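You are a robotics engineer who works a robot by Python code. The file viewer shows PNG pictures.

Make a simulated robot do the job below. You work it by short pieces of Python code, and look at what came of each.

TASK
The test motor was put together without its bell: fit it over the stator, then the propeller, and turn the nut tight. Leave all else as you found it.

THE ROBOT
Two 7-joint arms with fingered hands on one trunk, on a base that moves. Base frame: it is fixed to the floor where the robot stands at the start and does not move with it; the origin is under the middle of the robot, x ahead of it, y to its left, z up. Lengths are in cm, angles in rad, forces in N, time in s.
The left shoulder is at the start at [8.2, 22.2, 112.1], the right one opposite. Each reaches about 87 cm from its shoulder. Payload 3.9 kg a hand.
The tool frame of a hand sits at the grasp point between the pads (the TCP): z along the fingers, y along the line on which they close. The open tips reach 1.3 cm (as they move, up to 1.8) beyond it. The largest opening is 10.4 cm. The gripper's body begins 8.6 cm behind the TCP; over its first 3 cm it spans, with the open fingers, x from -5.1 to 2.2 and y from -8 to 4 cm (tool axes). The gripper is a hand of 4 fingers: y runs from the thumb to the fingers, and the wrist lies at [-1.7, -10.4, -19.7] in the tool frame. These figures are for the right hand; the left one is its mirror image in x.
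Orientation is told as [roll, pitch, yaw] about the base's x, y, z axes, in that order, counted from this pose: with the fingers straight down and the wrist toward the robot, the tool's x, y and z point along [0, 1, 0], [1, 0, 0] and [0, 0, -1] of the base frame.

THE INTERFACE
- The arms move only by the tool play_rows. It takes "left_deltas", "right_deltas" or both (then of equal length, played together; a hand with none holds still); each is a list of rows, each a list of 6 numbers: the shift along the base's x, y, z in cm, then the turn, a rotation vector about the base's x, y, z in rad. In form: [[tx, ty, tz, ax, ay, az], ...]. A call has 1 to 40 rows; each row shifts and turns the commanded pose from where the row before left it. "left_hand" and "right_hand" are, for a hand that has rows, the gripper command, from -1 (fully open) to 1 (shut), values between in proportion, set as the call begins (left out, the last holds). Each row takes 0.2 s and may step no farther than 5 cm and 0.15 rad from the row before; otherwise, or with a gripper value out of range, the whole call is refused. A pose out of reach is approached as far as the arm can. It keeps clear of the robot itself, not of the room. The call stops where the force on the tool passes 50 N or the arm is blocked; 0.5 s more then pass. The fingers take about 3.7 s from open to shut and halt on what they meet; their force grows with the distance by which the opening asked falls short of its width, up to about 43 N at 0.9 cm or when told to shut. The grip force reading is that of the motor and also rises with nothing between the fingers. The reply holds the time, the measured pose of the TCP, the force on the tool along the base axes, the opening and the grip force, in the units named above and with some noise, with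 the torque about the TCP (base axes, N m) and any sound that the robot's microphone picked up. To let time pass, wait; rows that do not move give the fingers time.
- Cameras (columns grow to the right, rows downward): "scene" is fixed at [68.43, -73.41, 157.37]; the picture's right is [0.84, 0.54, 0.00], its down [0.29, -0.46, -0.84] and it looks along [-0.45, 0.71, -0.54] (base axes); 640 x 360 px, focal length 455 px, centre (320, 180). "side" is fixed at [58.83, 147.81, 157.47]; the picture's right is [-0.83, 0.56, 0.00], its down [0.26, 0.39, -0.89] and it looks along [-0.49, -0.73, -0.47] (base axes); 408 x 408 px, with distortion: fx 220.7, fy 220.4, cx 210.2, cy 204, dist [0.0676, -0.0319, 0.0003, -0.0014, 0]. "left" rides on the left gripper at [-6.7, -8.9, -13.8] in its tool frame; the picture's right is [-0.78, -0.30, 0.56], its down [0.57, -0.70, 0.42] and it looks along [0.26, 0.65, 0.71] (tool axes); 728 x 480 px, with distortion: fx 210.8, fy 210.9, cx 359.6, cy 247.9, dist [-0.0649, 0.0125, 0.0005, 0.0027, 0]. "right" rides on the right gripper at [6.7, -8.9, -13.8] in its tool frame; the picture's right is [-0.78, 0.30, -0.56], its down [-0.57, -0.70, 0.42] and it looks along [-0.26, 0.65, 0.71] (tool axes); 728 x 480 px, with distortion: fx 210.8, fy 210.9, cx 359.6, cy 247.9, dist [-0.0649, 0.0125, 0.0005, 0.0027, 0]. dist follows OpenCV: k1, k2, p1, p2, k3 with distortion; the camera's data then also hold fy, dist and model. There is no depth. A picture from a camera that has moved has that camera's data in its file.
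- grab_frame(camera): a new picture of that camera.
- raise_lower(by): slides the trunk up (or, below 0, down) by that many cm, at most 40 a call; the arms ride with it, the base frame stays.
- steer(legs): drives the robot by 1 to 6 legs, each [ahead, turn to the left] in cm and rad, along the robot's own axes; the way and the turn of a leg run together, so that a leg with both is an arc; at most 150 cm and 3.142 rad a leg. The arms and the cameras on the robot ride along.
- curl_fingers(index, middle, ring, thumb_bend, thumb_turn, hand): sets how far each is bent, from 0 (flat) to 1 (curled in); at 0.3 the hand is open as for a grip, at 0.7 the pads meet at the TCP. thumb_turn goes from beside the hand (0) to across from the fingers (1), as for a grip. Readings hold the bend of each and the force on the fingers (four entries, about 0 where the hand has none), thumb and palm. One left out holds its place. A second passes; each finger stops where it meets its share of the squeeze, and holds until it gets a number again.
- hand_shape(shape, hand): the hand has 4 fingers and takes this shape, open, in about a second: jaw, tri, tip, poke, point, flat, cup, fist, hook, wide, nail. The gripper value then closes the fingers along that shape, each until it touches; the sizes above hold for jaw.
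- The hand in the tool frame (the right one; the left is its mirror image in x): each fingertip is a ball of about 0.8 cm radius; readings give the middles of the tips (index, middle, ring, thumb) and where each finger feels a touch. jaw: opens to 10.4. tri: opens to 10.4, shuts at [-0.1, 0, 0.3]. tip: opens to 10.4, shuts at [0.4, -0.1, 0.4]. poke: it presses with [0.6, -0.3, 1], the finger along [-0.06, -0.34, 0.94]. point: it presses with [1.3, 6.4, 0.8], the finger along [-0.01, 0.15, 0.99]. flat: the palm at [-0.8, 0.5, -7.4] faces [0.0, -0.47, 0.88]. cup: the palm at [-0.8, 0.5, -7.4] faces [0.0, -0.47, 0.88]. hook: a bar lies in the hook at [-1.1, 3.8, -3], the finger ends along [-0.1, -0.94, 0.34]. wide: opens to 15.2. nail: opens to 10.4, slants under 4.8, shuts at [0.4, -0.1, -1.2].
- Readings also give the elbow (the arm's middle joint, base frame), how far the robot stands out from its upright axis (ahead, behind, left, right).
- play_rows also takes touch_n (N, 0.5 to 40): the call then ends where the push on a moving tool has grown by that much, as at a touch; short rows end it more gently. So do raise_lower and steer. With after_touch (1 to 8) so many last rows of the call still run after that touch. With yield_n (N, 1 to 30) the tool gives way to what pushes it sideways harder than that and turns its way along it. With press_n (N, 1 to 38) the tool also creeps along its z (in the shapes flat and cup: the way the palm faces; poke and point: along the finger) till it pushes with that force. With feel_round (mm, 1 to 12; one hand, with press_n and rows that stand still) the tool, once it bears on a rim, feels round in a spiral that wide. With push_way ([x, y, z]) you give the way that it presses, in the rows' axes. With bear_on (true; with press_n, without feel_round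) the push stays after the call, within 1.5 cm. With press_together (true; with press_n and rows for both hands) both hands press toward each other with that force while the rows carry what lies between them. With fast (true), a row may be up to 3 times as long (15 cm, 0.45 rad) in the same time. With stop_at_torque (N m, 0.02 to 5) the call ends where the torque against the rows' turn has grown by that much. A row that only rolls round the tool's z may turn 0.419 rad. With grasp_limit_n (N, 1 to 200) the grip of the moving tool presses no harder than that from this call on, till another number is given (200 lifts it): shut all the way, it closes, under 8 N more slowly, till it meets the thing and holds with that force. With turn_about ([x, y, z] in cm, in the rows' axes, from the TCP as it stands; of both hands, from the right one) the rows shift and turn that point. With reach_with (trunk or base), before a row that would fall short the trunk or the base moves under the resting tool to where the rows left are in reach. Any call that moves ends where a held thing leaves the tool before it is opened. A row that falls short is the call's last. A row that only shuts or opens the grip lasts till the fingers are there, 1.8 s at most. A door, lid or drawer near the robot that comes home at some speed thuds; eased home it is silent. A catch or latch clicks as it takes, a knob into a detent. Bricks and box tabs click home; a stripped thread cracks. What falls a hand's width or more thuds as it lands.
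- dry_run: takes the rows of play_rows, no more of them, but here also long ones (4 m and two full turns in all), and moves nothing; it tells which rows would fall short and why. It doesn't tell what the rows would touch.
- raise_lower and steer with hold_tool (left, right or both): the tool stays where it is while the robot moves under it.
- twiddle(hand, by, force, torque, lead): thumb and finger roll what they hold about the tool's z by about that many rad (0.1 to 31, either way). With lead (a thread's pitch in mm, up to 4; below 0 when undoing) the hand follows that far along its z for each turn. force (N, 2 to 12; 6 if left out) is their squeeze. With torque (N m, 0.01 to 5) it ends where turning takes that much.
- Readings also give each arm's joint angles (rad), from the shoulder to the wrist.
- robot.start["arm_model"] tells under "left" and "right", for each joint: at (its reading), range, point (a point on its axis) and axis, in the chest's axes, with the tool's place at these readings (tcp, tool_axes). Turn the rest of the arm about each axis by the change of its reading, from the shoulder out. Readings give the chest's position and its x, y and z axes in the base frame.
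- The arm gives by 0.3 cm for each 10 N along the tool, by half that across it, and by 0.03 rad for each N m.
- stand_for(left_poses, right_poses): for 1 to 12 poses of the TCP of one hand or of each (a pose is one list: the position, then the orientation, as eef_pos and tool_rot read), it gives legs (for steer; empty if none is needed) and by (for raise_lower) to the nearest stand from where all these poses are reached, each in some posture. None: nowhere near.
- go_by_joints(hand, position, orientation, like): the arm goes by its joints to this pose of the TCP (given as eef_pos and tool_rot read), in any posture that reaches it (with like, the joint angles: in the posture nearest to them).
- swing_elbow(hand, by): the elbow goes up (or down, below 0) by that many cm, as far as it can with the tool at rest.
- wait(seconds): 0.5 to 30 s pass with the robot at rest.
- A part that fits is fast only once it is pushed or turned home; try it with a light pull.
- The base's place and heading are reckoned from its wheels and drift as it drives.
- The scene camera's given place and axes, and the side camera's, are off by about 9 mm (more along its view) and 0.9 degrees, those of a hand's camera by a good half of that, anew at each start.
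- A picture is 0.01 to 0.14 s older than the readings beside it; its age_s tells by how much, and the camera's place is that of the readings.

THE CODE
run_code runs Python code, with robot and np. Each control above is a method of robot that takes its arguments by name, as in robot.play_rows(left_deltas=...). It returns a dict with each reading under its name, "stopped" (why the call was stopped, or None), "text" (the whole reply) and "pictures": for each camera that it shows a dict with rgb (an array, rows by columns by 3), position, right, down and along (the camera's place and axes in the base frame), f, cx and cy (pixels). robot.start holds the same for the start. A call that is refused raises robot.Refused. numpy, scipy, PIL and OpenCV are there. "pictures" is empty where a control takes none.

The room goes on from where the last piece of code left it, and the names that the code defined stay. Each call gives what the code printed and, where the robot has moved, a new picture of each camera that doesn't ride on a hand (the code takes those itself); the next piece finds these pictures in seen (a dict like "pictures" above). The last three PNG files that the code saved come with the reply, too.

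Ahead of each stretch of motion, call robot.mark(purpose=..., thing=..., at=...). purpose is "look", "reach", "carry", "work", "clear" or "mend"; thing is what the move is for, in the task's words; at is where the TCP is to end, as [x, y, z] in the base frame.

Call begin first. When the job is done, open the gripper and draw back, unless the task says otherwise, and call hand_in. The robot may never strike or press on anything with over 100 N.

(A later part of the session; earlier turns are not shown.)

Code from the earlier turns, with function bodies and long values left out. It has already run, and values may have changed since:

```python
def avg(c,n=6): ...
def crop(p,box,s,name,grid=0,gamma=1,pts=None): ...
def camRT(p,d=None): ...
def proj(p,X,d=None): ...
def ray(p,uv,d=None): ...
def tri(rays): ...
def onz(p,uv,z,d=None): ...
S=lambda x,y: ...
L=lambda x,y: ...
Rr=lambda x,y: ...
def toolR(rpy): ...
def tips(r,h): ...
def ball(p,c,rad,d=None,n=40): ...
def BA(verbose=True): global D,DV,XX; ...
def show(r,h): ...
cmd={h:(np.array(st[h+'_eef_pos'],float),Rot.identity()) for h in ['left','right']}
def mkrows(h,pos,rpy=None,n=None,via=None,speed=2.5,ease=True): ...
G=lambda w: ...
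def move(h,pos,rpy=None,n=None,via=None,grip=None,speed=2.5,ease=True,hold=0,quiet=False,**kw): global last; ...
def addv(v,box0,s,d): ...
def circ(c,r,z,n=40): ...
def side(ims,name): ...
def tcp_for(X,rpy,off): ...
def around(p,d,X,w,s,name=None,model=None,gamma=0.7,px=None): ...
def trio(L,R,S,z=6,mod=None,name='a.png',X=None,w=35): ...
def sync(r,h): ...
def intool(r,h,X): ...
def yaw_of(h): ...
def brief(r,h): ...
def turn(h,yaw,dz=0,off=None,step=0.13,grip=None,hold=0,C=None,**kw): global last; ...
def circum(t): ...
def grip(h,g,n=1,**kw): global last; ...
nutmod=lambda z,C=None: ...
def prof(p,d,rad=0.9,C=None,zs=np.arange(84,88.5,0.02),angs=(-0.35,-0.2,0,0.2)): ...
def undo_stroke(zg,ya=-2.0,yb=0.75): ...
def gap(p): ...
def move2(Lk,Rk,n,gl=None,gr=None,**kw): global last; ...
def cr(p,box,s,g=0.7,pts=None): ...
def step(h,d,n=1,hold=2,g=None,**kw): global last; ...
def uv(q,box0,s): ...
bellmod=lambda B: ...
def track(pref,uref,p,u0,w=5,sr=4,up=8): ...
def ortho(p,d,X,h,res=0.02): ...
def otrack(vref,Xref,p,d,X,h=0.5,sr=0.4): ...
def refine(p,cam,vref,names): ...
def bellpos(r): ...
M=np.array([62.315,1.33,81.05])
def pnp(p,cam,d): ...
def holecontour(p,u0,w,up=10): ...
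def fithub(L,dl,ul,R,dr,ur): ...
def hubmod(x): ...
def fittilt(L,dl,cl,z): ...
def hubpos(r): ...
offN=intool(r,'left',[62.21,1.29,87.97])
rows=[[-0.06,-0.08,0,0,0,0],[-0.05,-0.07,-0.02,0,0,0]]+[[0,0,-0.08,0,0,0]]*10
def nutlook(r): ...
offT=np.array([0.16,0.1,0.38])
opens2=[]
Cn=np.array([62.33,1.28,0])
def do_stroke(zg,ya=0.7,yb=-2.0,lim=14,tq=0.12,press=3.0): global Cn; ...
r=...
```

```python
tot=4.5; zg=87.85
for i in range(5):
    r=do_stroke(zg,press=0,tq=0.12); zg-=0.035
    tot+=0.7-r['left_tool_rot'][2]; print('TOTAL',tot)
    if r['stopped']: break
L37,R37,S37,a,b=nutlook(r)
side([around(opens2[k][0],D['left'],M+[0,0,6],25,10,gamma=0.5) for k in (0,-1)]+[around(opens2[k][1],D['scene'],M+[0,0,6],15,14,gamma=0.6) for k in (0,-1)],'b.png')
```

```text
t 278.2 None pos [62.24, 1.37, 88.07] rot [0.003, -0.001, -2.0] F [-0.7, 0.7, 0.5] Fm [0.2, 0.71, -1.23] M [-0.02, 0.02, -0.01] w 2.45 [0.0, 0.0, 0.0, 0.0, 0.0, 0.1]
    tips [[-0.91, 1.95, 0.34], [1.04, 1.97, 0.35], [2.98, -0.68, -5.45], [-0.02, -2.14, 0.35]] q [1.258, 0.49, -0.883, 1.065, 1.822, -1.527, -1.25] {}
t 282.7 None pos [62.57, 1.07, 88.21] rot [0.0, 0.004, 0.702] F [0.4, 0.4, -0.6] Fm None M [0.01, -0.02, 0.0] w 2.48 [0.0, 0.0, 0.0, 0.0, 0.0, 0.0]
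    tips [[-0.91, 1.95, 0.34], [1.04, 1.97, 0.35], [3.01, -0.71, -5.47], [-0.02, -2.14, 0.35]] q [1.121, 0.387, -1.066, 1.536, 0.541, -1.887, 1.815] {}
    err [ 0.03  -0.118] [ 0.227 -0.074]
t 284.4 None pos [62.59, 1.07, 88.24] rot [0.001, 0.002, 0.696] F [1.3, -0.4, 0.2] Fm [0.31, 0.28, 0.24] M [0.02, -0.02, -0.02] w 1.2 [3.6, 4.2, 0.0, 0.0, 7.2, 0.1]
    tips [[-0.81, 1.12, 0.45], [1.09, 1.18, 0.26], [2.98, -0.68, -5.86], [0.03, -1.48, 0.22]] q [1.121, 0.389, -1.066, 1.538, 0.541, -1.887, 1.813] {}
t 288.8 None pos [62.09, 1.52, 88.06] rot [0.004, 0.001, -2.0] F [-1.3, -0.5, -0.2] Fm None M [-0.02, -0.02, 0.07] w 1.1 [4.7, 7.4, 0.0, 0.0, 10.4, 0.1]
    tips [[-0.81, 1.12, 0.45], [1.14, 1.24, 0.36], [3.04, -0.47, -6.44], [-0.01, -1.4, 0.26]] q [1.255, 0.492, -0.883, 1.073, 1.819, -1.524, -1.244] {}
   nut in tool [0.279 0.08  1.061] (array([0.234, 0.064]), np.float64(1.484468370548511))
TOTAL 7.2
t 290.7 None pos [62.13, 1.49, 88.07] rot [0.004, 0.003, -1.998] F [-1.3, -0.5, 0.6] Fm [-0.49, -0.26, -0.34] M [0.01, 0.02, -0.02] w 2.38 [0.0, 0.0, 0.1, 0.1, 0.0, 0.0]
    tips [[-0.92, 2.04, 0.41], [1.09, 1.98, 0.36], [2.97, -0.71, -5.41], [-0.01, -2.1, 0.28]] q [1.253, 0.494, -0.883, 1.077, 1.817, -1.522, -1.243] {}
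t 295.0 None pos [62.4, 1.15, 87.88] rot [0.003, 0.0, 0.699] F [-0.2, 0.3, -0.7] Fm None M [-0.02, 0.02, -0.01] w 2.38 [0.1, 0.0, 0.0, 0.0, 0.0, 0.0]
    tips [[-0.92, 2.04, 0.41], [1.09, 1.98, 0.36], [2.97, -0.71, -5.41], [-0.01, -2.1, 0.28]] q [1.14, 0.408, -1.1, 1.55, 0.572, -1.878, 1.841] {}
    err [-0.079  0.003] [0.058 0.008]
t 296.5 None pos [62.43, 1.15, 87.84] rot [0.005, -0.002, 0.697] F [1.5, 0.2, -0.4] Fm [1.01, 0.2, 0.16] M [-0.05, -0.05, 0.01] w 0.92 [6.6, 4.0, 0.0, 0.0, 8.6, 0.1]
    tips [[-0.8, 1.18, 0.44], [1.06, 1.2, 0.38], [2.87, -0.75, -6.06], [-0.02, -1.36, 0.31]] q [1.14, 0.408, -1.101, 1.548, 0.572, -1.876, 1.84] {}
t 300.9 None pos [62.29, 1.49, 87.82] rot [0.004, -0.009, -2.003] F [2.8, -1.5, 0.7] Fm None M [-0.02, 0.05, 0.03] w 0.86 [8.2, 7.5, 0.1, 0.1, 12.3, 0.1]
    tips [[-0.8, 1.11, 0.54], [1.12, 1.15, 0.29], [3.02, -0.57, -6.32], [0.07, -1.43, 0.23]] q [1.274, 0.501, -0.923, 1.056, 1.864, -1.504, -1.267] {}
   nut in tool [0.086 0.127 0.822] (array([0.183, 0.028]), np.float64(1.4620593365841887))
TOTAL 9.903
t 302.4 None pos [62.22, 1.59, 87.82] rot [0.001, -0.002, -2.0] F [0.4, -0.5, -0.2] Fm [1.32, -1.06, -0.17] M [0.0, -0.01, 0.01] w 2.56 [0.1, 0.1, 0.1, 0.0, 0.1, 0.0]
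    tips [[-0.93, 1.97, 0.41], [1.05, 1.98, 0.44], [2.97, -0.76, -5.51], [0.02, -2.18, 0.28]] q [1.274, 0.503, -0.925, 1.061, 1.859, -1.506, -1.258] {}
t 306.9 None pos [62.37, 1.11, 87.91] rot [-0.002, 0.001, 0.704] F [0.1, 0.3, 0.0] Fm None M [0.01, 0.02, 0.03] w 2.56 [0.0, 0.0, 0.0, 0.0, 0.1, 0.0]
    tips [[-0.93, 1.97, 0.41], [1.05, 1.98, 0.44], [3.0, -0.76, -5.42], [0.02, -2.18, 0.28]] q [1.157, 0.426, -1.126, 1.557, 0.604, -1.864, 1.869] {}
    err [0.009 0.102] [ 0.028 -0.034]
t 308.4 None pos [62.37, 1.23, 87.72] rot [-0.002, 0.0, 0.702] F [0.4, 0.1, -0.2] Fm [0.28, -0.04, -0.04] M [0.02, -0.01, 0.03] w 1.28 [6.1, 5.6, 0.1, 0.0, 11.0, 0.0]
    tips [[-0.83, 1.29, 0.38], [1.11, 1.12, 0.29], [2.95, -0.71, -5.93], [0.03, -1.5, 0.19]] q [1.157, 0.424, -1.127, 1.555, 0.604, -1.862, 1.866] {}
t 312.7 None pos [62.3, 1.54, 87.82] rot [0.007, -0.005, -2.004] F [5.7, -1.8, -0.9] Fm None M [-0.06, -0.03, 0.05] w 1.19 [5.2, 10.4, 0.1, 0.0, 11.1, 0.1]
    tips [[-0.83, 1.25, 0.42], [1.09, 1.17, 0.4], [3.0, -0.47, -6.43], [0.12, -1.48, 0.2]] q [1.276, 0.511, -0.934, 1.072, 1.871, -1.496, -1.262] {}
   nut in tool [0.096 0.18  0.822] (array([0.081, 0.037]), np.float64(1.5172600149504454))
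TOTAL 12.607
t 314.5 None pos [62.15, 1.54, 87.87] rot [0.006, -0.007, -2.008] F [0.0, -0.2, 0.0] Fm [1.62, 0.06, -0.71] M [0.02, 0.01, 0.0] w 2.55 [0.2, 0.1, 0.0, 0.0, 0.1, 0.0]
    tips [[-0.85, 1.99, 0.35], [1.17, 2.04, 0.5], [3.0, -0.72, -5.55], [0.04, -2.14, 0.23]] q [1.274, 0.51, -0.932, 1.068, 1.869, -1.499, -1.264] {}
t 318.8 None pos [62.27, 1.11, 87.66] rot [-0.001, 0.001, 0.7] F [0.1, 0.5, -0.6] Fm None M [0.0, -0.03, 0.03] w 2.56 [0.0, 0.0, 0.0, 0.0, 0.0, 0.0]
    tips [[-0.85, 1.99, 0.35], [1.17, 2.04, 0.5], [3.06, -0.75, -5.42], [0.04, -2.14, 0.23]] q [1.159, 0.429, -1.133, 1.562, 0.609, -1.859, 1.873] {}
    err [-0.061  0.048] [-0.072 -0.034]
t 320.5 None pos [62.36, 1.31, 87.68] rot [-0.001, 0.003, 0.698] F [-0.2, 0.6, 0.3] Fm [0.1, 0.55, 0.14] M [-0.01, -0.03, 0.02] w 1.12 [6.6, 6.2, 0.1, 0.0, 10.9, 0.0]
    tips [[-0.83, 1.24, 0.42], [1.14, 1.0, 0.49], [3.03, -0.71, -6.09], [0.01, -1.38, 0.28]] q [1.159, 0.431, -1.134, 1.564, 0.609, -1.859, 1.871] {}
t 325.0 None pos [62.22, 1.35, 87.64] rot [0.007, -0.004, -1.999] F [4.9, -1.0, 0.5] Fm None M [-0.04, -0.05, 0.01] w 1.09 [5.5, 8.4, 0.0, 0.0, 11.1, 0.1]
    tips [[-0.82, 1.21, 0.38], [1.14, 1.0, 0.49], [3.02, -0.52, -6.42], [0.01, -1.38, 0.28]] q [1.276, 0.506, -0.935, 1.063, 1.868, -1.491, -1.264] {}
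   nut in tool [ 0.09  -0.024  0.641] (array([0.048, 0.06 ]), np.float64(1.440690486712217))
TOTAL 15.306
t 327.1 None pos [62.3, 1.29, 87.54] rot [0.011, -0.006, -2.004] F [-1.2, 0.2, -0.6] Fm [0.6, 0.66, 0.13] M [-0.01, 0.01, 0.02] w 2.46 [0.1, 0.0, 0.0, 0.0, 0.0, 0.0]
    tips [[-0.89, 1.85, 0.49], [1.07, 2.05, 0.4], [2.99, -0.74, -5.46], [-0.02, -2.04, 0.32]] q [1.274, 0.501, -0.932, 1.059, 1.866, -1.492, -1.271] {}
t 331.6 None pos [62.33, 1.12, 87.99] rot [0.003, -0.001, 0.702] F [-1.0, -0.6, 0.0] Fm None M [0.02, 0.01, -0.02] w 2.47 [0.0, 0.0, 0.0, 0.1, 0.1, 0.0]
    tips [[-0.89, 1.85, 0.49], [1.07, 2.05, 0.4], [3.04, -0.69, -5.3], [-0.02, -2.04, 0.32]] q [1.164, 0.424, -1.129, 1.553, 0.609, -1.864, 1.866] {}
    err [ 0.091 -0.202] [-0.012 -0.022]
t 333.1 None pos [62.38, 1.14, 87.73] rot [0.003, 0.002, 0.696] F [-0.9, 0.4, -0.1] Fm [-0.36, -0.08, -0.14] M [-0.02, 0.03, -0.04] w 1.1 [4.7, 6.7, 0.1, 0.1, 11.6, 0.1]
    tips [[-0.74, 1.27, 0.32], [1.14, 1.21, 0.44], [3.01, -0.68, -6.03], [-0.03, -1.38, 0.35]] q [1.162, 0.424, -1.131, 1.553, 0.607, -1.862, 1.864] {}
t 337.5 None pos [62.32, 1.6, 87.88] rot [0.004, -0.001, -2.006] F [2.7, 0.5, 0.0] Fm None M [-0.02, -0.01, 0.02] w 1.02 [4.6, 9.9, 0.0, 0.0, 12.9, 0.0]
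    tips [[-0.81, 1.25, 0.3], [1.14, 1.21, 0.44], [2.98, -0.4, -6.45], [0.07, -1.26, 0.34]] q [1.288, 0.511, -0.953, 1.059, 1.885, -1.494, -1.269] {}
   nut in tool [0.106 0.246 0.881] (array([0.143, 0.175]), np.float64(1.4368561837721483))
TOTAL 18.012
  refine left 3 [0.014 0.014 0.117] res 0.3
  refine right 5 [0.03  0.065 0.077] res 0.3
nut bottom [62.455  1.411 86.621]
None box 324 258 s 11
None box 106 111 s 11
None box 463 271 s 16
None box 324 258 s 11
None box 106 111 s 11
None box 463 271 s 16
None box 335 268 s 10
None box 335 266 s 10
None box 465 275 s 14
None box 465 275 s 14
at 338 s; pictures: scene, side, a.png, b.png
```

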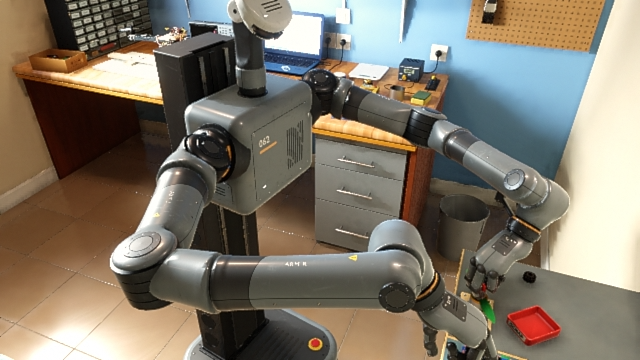

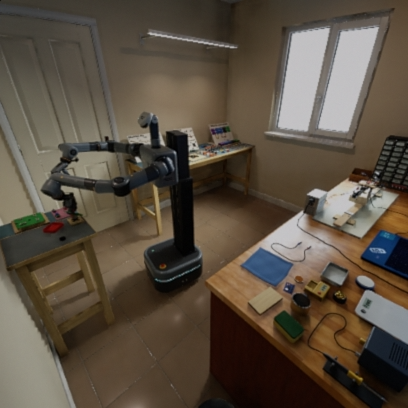

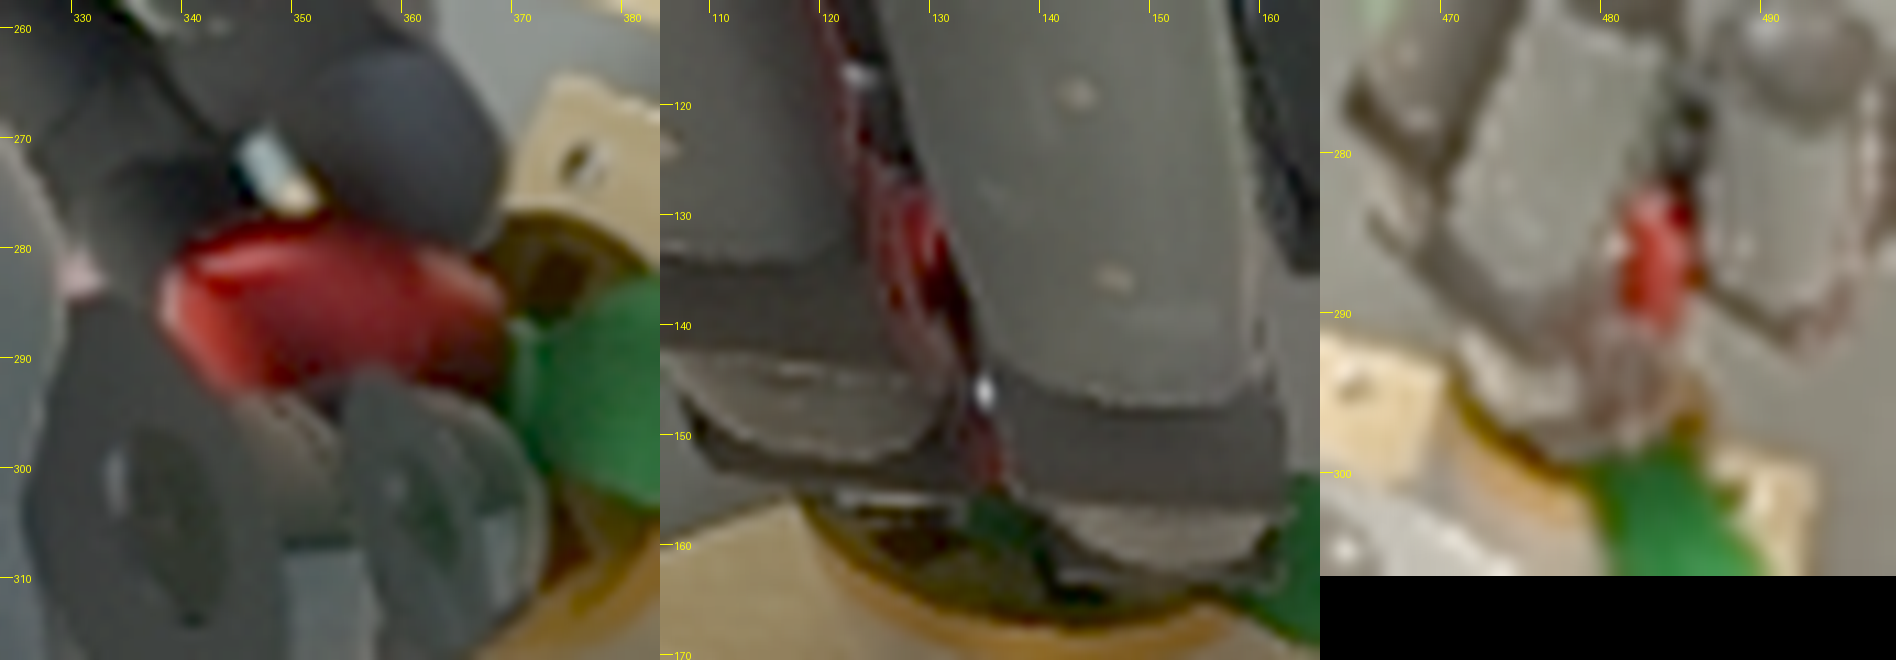

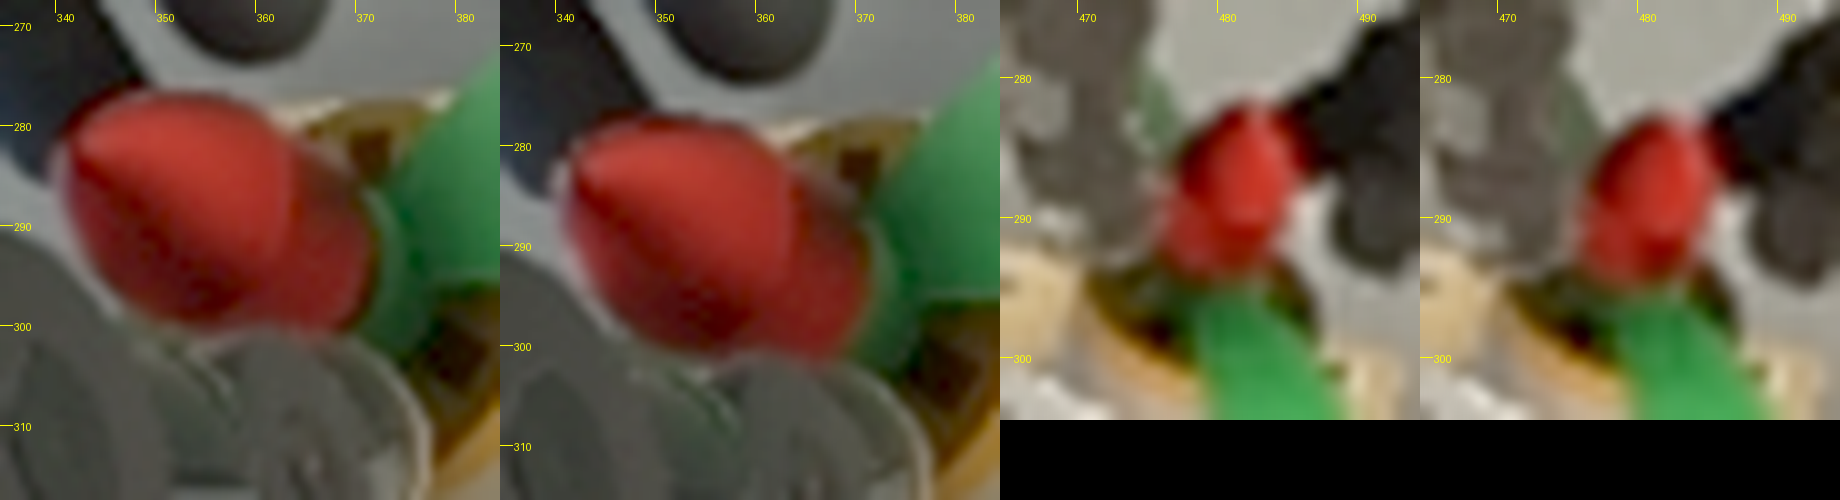

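```python
zg=87.66; Cn[0]+=0.04
for i in range(4):
    r=do_stroke(zg,press=0,tq=0.12,lim=16); zg-=0.02
    tot+=0.7-r['left_tool_rot'][2]; print('TOTAL',tot)
    if r['stopped'] or r['left_moment'][2]>0.09: break
L37,R37,S37,a,b=nutlook(r)
side([around(opens2[k][0],D['left'],M+[0,0,6],25,10,gamma=0.5) for k in (0,-1)]+[around(opens2[k][1],D['scene'],M+[0,0,6],15,14,gamma=0.6) for k in (0,-1)],'b.png')
```

```text
t 339.0 None pos [62.23, 1.59, 87.9] rot [0.001, -0.003, -2.0] F [-0.8, 0.0, -0.6] Fm [1.07, -0.14, -0.47] M [0.0, -0.02, -0.02] w 2.48 [0.1, 0.0, 0.0, 0.1, 0.1, 0.0]
    tips [[-0.95, 1.94, 0.44], [1.07, 1.98, 0.43], [2.99, -0.66, -5.49], [0.01, -2.06, 0.31]] q [1.286, 0.515, -0.951, 1.065, 1.887, -1.494, -1.264] {}
t 343.3 None pos [62.42, 1.2, 87.72] rot [0.0, 0.005, 0.695] F [-0.1, -0.4, -0.1] Fm None M [0.01, 0.02, -0.03] w 2.48 [0.0, 0.0, 0.0, 0.0, 0.0, 0.1]
    tips [[-0.95, 1.94, 0.44], [1.07, 1.98, 0.43], [3.0, -0.68, -5.41], [0.01, -2.06, 0.31]] q [1.189, 0.45, -1.166, 1.571, 0.653, -1.838, 1.894] {}
    err [0.019 0.101] [0.078 0.056]
t 344.8 None pos [62.39, 1.21, 87.67] rot [-0.002, 0.004, 0.702] F [-1.2, 0.0, 0.7] Fm [-0.43, 0.17, 0.3] M [0.01, -0.04, 0.02] w 1.25 [4.2, 5.4, 0.0, 0.0, 10.0, 0.1]
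    tips [[-0.8, 1.44, 0.33], [1.13, 1.22, 0.41], [2.98, -0.73, -6.01], [0.04, -1.38, 0.17]] q [1.19, 0.447, -1.166, 1.566, 0.653, -1.843, 1.899] {}
t 349.3 None pos [62.33, 1.48, 87.69] rot [-0.001, -0.001, -1.999] F [2.3, -0.7, -0.2] Fm None M [0.0, -0.01, 0.02] w 1.06 [4.1, 8.4, 0.0, 0.1, 10.9, 0.1]
    tips [[-0.78, 1.23, 0.27], [1.13, 1.22, 0.41], [2.99, -0.36, -6.44], [0.1, -1.44, 0.24]] q [1.292, 0.506, -0.96, 1.049, 1.888, -1.491, -1.267] {}
   nut in tool [0.049 0.142 0.69 ] (array([0.169, 0.063]), np.float64(1.504311604331434))
TOTAL 20.711
t 350.7 None pos [62.19, 1.61, 87.71] rot [-0.001, -0.001, -1.999] F [0.0, -0.5, 0.4] Fm [1.16, -0.39, -0.38] M [-0.05, 0.02, 0.0] w 2.42 [0.1, 0.1, 0.0, 0.0, 0.0, 0.0]
    tips [[-0.79, 1.93, 0.37], [1.14, 2.01, 0.41], [2.92, -0.64, -5.55], [-0.04, -2.13, 0.29]] q [1.29, 0.508, -0.96, 1.052, 1.888, -1.491, -1.265] {}
t 355.1 None pos [62.53, 1.06, 87.69] rot [-0.002, 0.003, 0.704] F [0.0, 0.6, 0.6] Fm None M [-0.01, -0.03, -0.01] w 2.43 [0.0, 0.1, 0.0, 0.1, 0.0, 0.0]
    tips [[-0.79, 1.93, 0.37], [1.14, 2.01, 0.41], [2.95, -0.79, -5.4], [-0.04, -2.13, 0.29]] q [1.213, 0.456, -1.189, 1.559, 0.681, -1.829, 1.913] {}
    err [-0.021  0.122] [ 0.187 -0.085]
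t 356.6 None pos [62.51, 1.06, 87.69] rot [-0.001, 0.001, 0.702] F [-0.7, 0.4, -0.1] Fm [0.05, -0.12, 0.29] M [0.02, 0.01, -0.04] w 0.84 [4.6, 6.4, 0.0, 0.0, 10.6, 0.1]
    tips [[-0.88, 1.08, 0.43], [1.13, 1.19, 0.4], [2.97, -0.72, -6.0], [0.03, -1.4, 0.31]] q [1.213, 0.456, -1.19, 1.562, 0.681, -1.827, 1.911] {}
t 361.0 None pos [62.22, 1.39, 87.76] rot [-0.001, -0.003, -2.003] F [1.3, 1.7, 0.3] Fm None M [0.0, 0.0, 0.02] w 0.77 [7.5, 9.8, 0.0, 0.0, 15.9, 0.0]
    tips [[-0.88, 1.08, 0.43], [1.13, 1.19, 0.4], [2.96, -0.38, -6.35], [0.03, -1.4, 0.31]] q [1.299, 0.513, -0.976, 1.051, 1.906, -1.482, -1.272] {}
   nut in tool [0.112 0.012 0.76 ] (array([0.184, 0.063]), np.float64(1.4713790107266005))
TOTAL 23.413999999999998
t 362.4 None pos [62.22, 1.35, 87.73] rot [0.0, 0.0, -2.001] F [0.5, -0.2, 0.0] Fm [0.15, 0.28, 0.08] M [0.01, -0.04, -0.01] w 2.27 [0.0, 0.0, 0.1, 0.1, 0.0, 0.0]
    tips [[-0.82, 1.94, 0.44], [1.08, 1.96, 0.44], [3.01, -0.68, -5.32], [-0.05, -2.11, 0.29]] q [1.299, 0.513, -0.977, 1.052, 1.904, -1.48, -1.269] {}
t 366.9 None pos [62.28, 1.13, 87.73] rot [0.004, -0.001, 0.698] F [0.2, -0.2, 2.0] Fm None M [-0.01, 0.0, -0.03] w 2.49 [0.0, 1.3, 0.0, 0.0, 1.5, 0.1]
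    tips [[-0.9, 1.93, 0.4], [1.1, 1.95, 0.27], [3.01, -0.68, -5.32], [-0.02, -2.11, 0.18]] q [1.239, 0.475, -1.232, 1.576, 0.717, -1.812, 1.939] {}
    err [ 0.009 -0.138] [-0.062 -0.012]
t 368.4 None pos [62.3, 1.17, 87.51] rot [0.004, -0.001, 0.698] F [0.8, 1.0, 1.3] Fm [0.0, 0.6, 2.63] M [-0.02, -0.07, -0.03] w 0.82 [10.7, 6.4, 0.0, 0.0, 15.4, 0.1]
    tips [[-0.77, 1.31, 0.52], [1.02, 1.2, 0.24], [2.98, -0.65, -5.96], [0.1, -1.28, 0.25]] q [1.239, 0.476, -1.232, 1.576, 0.717, -1.81, 1.939] {}
t 372.5 stopped in row 18 (left hand): the torque grew by the amount asked; the commanded pose is now the measured one pos [62.43, 1.49, 87.36] rot [-0.001, -0.012, -1.635] F [3.4, 1.3, -0.2] Fm None M [0.03, -0.02, 0.13] w 0.82 [9.2, 13.1, 0.0, 0.0, 15.9, 0.1]
    tips [[-0.76, 1.12, 0.39], [1.09, 1.15, 0.32], [2.96, -0.53, -6.42], [-0.07, -1.24, 0.31]] q [1.241, 0.686, -1.045, 1.342, 1.854, -1.187, -0.86] {'stopped in row 18 (left hand)': 'the torque grew by the amount asked; the commanded pose is now the measured one'}
   nut in tool [-0.104  0.163  0.362] (array([0.182, 0.114]), np.float64(1.3775766924049868))
TOTAL 25.749
  refine left 1 [-0.017 -0.084  0.035] res 0.09
  refine right 3 [0.032 0.064 0.077] res 0.33
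nut bottom [62.617  1.35  86.101]
None box 323 257 s 11
None box 107 112 s 11
None box 463 271 s 16
None box 323 257 s 11
None box 107 112 s 11
None box 463 271 s 16
None box 335 268 s 10
None box 333 263 s 10
None box 465 275 s 14
None box 465 275 s 14
at 373 s; pictures: scene, side, a.png, b.png
```

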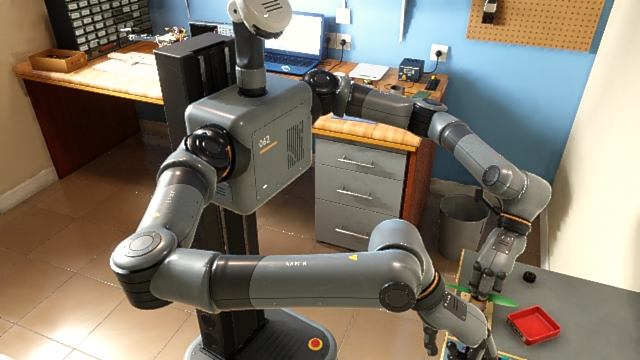

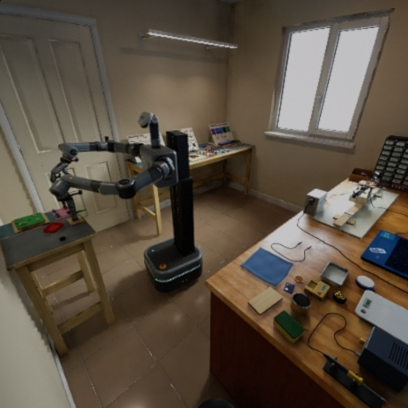

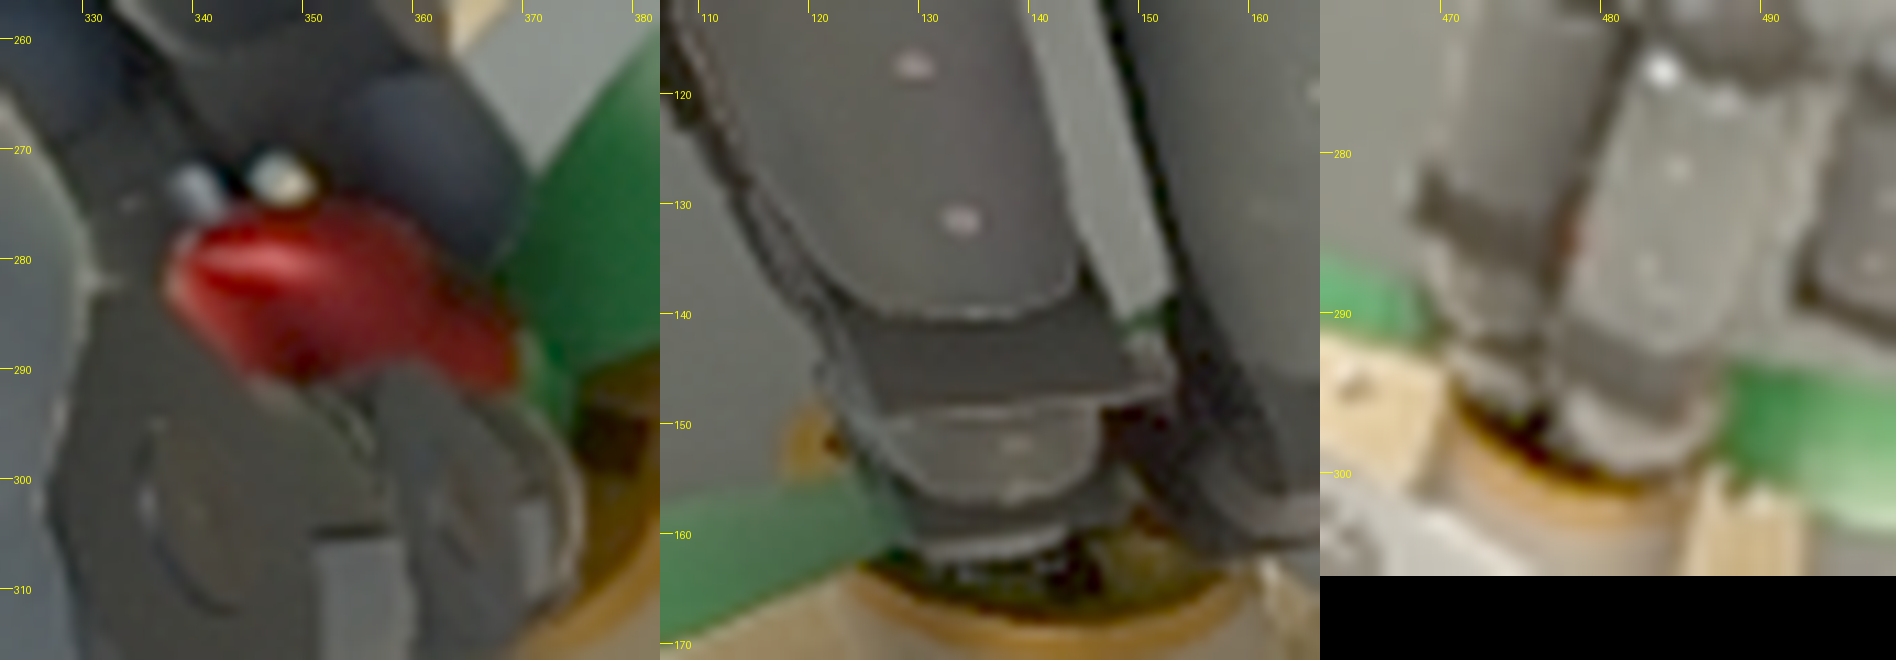

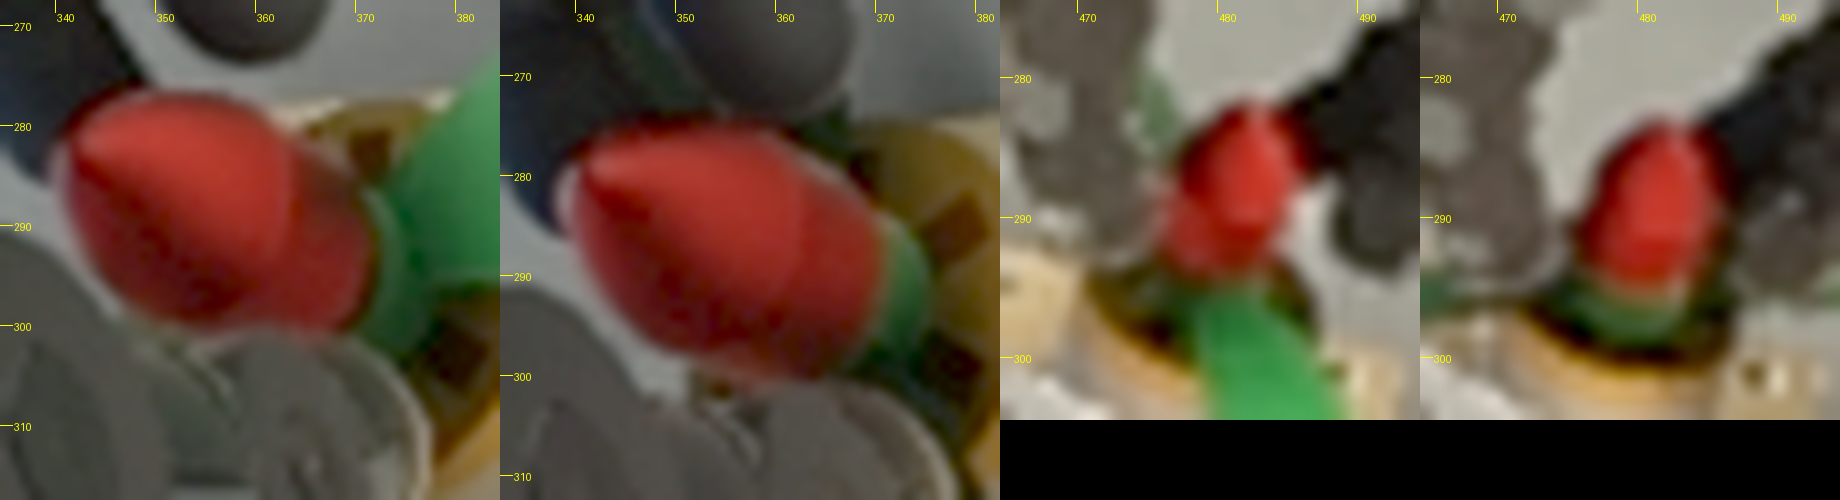

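```python
print(r['text'])
around(L37,D['left'],M+[0,0,5],110,5,'a.png',gamma=0.6)
around(R37,D['right'],M+[0,0,5],130,4,'b.png',gamma=0.6)
side([around(p,D['scene'],M+[0,0,5],50,8,gamma=0.7) for p in [opens2[-1][1],S37]],'c.png')
```

```text
t: 372.5
left_eef_pos: [62.43, 1.49, 87.36]
left_tool_rot: [-0.001, -0.012, -1.635]
left_wrist_force: [3.4, 1.3, -0.2]
left_moment: [0.03, -0.02, 0.13]
left_gripper_width: 0.82
left_gripper_force: 16.1
left_shape: tri
left_bend: [0.66, 0.69, 1.0, 0.67, 1.0]
left_finger forces: [9.2, 13.1, 0.0, 0.0, 15.9, 0.1]
left_fingertips: [[-0.76, 1.12, 0.39], [1.09, 1.15, 0.32], [2.96, -0.53, -6.42], [-0.07, -1.24, 0.31]]
left_touch: [[-0.43, 0.77, 0.43], [0.69, 0.92, 0.29], -, [0.01, -0.68, 0.24]]
left_joint angles: [1.241, 0.686, -1.045, 1.342, 1.854, -1.187, -0.86]
left_elbow: [35.59, 32.26, 108.1]
right_eef_pos: [63.35, -25.23, 96.91]
right_tool_rot: [-0.001, -0.003, 0.246]
right_wrist_force: [0.1, -1.0, -0.4]
right_moment: [-0.03, 0.04, 0.02]
right_gripper_width: 4.21
right_gripper_force: 0.1
right_shape: tri
right_bend: [0.54, 0.54, 0.95, 0.54, 1.0]
right_finger forces: [0.0, 0.1, 0.0, 0.0, 0.1, 0.0]
right_fingertips: [[0.89, 2.93, 0.34], [-1.11, 2.91, 0.37], [-3.06, -0.7, -5.43], [0.03, -2.83, 0.23]]
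right_joint angles: [1.021, 1.325, -0.806, 1.557, -1.716, 1.08, -2.92]
right_elbow: [24.14, -46.42, 112.52]
left joints allow a turn about the tool's z of: [0.698, -3.665]
trunk travel left (down, up): [-56.7, 37.3]
robot x, y, heading: [0.03, -0.22, -0.007]
stands out: [70.1, 23.5, 39.7, 53.3]
chest position: [0.1, 0.04, 111.41]
chest axes: [[1.0, 0.0, -0.0009], [0.0, 1.0, -0.0001], [0.0009, 0.0001, 1.0]]
stopped in row 18 (left hand): the torque grew by the amount asked; the commanded pose is now the measured one
a.png box 253 181 s 5
b.png box 11 24 s 4
None box 429 244 s 8
None box 429 244 s 8
at 373 s; pictures: a.png, b.png, c.png
```

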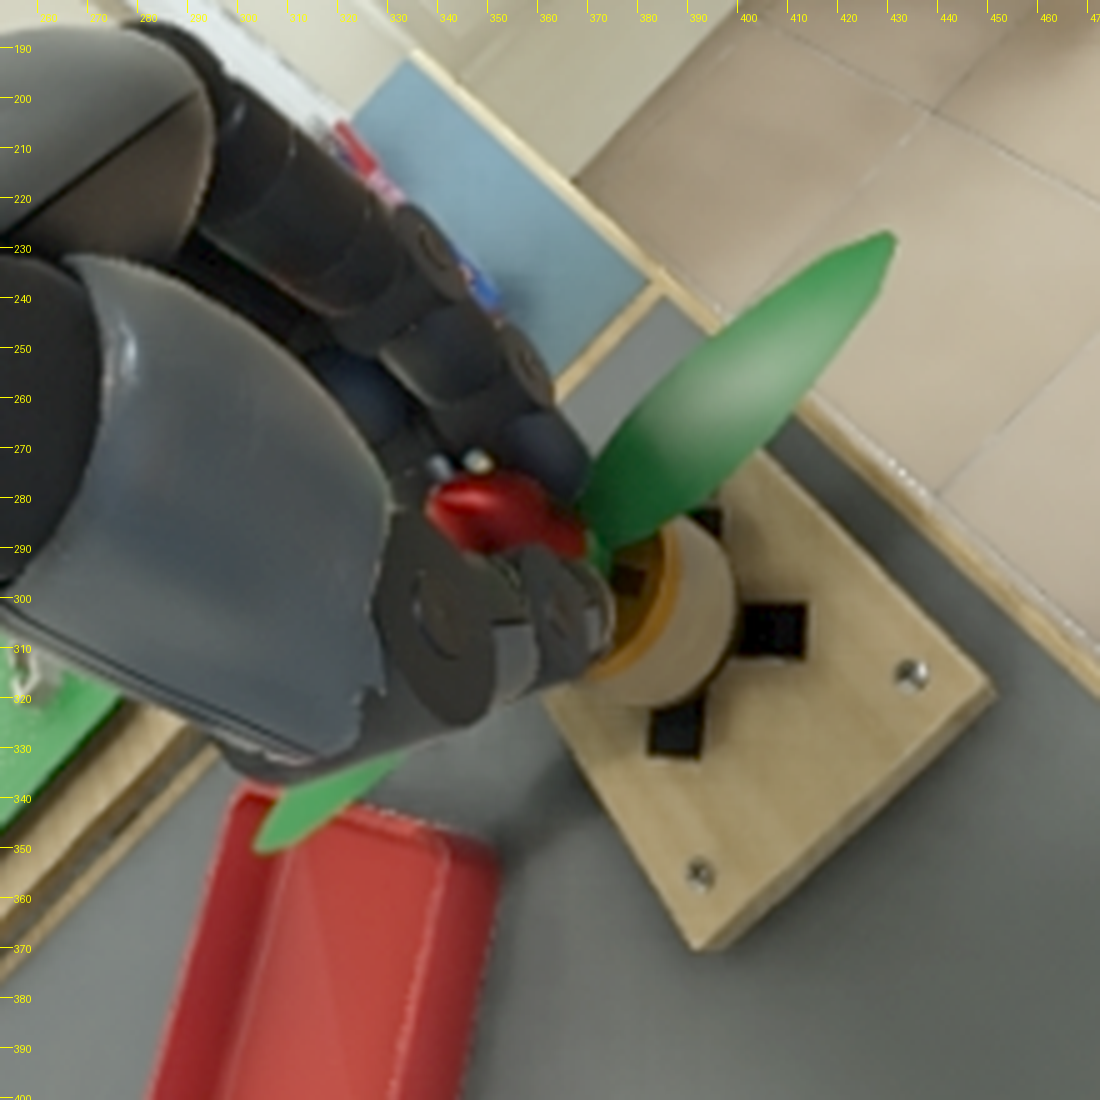

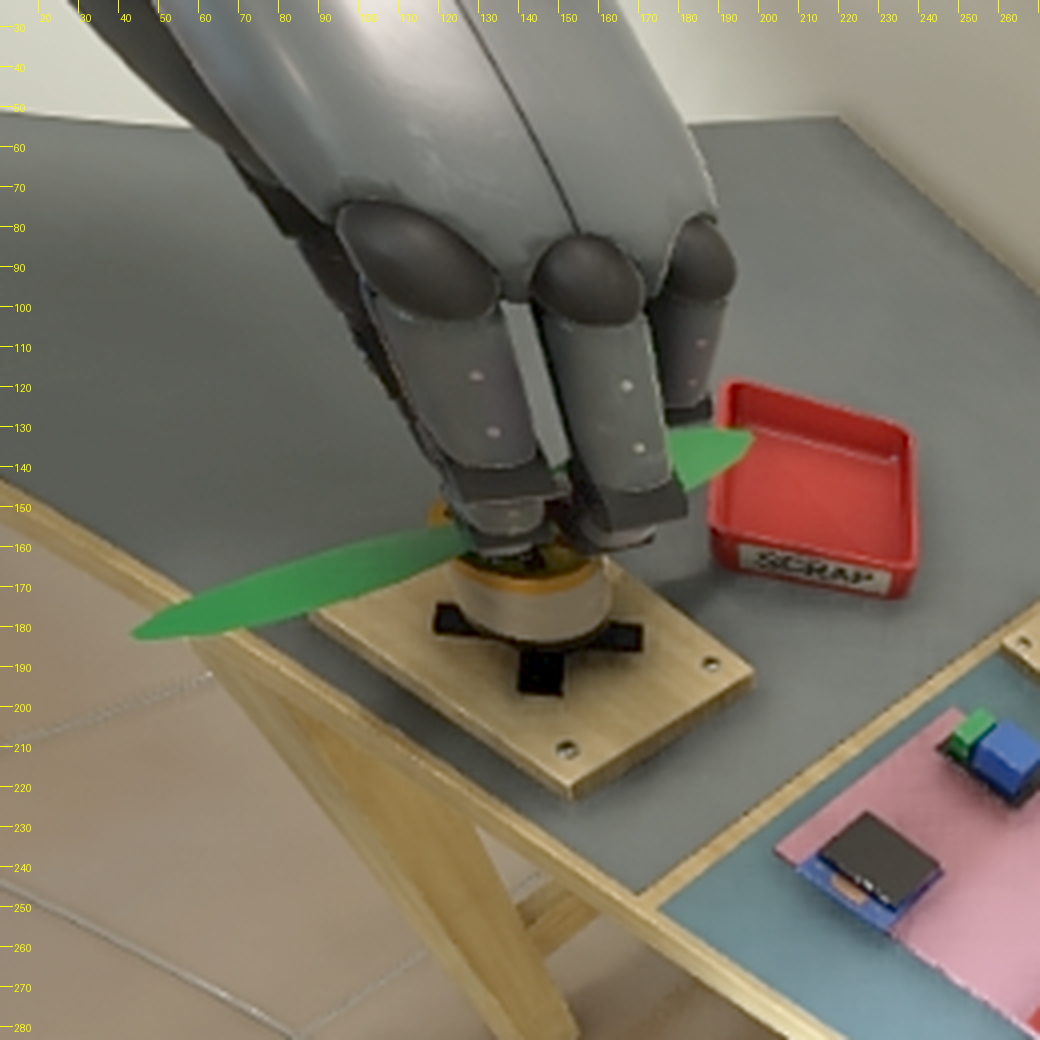

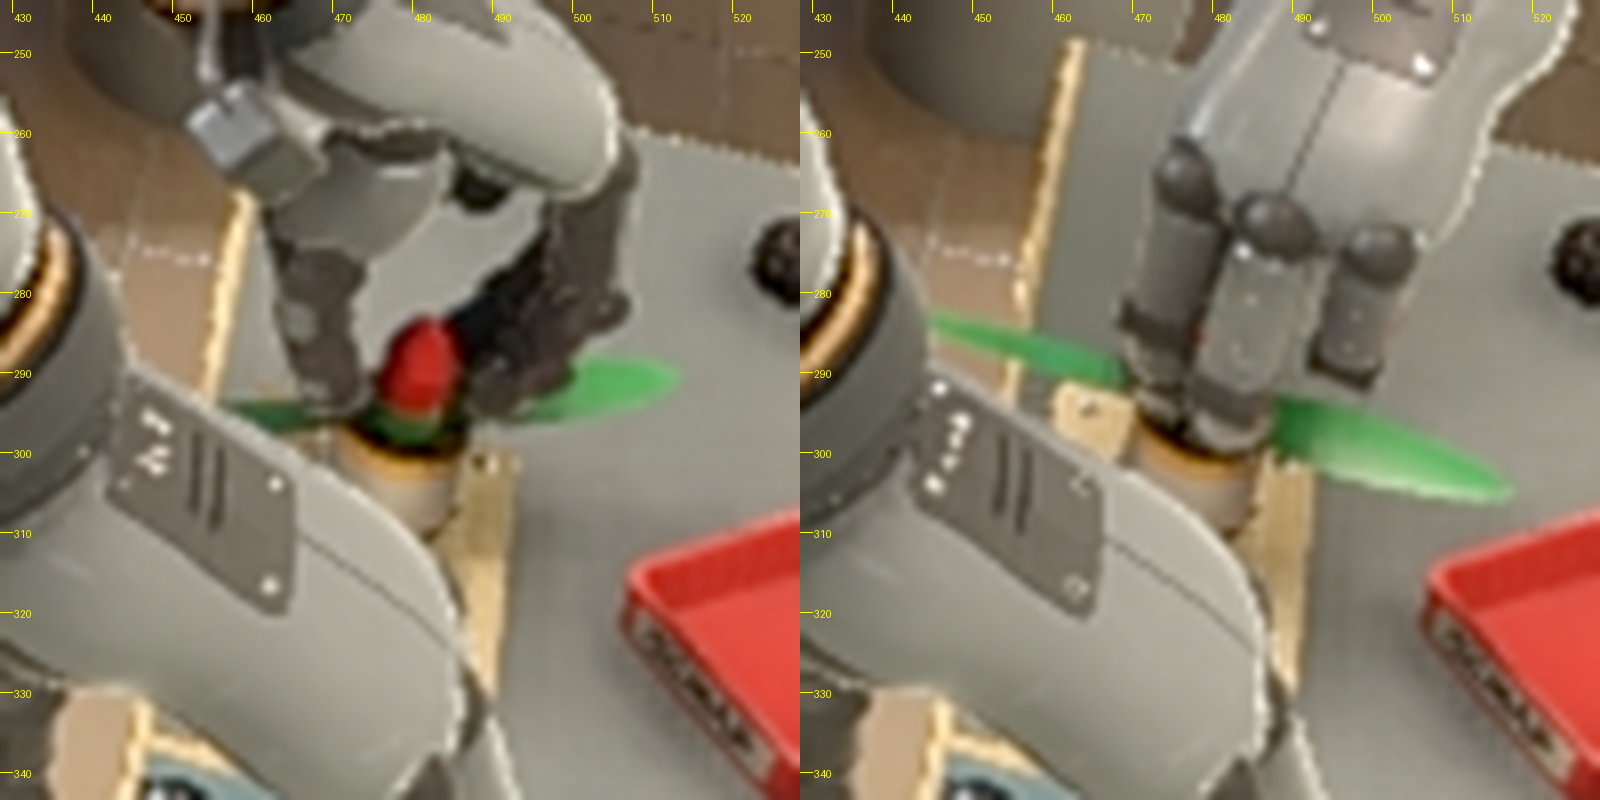

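```python
r=grip('left',G(2.4)); sync(r,'left')
r=move('left',tcp_for([M[0],M[1],87.36],[0,0,-1.05],offT),[0,0,-1.05],n=6,via=[cmd['left'][0]+[0,0,0.5]],quiet=True); brief(r,'left')
print(intool(r,'left',[M[0],M[1],87]))
L38=avg('left'); R38=avg('right'); S38=avg('scene')
r=grip('left',1,n=2,grasp_limit_n=26); print(r.get('left_touch'))
f=r['left_finger forces']; assert min(f[0],f[1],f[4])>2 and r['left_gripper_width']>0.4
C2=cmd['left'][0]+toolR([0,0,yaw_of('left')])@offT
r=turn('left',-2.0,dz=-0.01,C=C2,step=0.04,stop_at_torque=0.24); print(r.get('left_touch'))
print([ (k,v) for k,v in r.items() if 'sound' in k or 'hear' in k])
L39=avg('left'); R39=avg('right'); S39=avg('scene')
side([around(p,D[c],M+[0,0,5.5],w,s,gamma=0.55) for p,c,w,s in [(L38,'left',35,9),(R38,'right',35,9),(S38,'scene',20,15)]],'a.png')
side([around(p,D[c],M+[0,0,5.5],w,s,gamma=0.55) for p,c,w,s in [(L39,'left',80,4),(R39,'right',105,3),(S39,'scene',45,7)]],'b.png')
```

```text
t 374.0 None pos [62.23, 1.54, 87.4] rot [0.001, -0.007, -1.635] F [0.5, 0.6, -0.2] Fm [1.77, 0.06, -0.38] M [-0.01, -0.02, 0.01] w 2.3 [0.0, 0.1, 0.1, 0.0, 0.1, 0.0]
    tips [[-0.82, 2.03, 0.41], [1.12, 2.03, 0.39], [3.04, -0.71, -5.55], [0.02, -2.04, 0.26]] q [1.241, 0.686, -1.045, 1.342, 1.852, -1.19, -0.86] {}
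t 375.6 None pos [62.23, 1.35, 87.81] rot [0.003, -0.005, -1.048] F [0.3, 0.0, 0.6] Fm None M [-0.01, -0.01, -0.03] w 2.34 [0.0, 0.0, 0.0, 0.1, 0.0, 0.1]
    tips [[-0.82, 2.03, 0.41], [1.12, 2.03, 0.39], [2.96, -0.72, -5.41], [0.02, -2.04, 0.26]] q [1.225, 0.857, -1.189, 1.691, 1.433, -0.878, 0.016] {}
[0.061 0.056 0.81 ]
t 377.1 None pos [62.09, 1.21, 87.73] rot [0.001, -0.007, -1.05] F [-1.4, 0.8, 0.4] Fm [-0.69, 0.01, -0.08] M [-0.05, -0.01, -0.01] w 0.94 [11.9, 11.7, 0.0, 0.0, 22.4, 0.0]
    tips [[-0.81, 1.17, 0.39], [1.15, 1.2, 0.24], [3.05, -0.68, -6.09], [-0.09, -1.36, 0.3]] q [1.222, 0.857, -1.189, 1.693, 1.433, -0.876, 0.014] {}
[[-0.46, 0.8, 0.43], [0.87, 0.79, 0.41], None, [0.05, -0.83, 0.24]]
t 382.7 stopped in row 18 (left hand): the torque grew by the amount asked; the commanded pose is now the measured one pos [62.48, 1.46, 87.69] rot [0.008, -0.01, -1.681] F [2.2, 0.6, 0.2] Fm None M [-0.1, -0.11, 0.15] w 0.88 [13.7, 20.4, 0.0, 0.1, 24.8, 0.0]
    tips [[-0.84, 1.33, 0.34], [1.06, 0.95, 0.23], [3.01, -0.49, -6.47], [-0.18, -1.18, 0.21]] q [1.251, 0.672, -1.04, 1.312, 1.871, -1.215, -0.916] {'stopped in row 18 (left hand)': 'the torque grew by the amount asked; the commanded pose is now the measured one'}
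[[-0.48, 0.89, 0.4], [0.79, 0.64, 0.78], None, [-0.14, -0.66, 0.14]]
[]
None box 328 259 s 9
None box 105 114 s 9
None box 460 272 s 15
None box 282 211 s 4
None box 34 45 s 3
None box 435 247 s 7
at 383 s; pictures: scene, side, a.png, b.png
```

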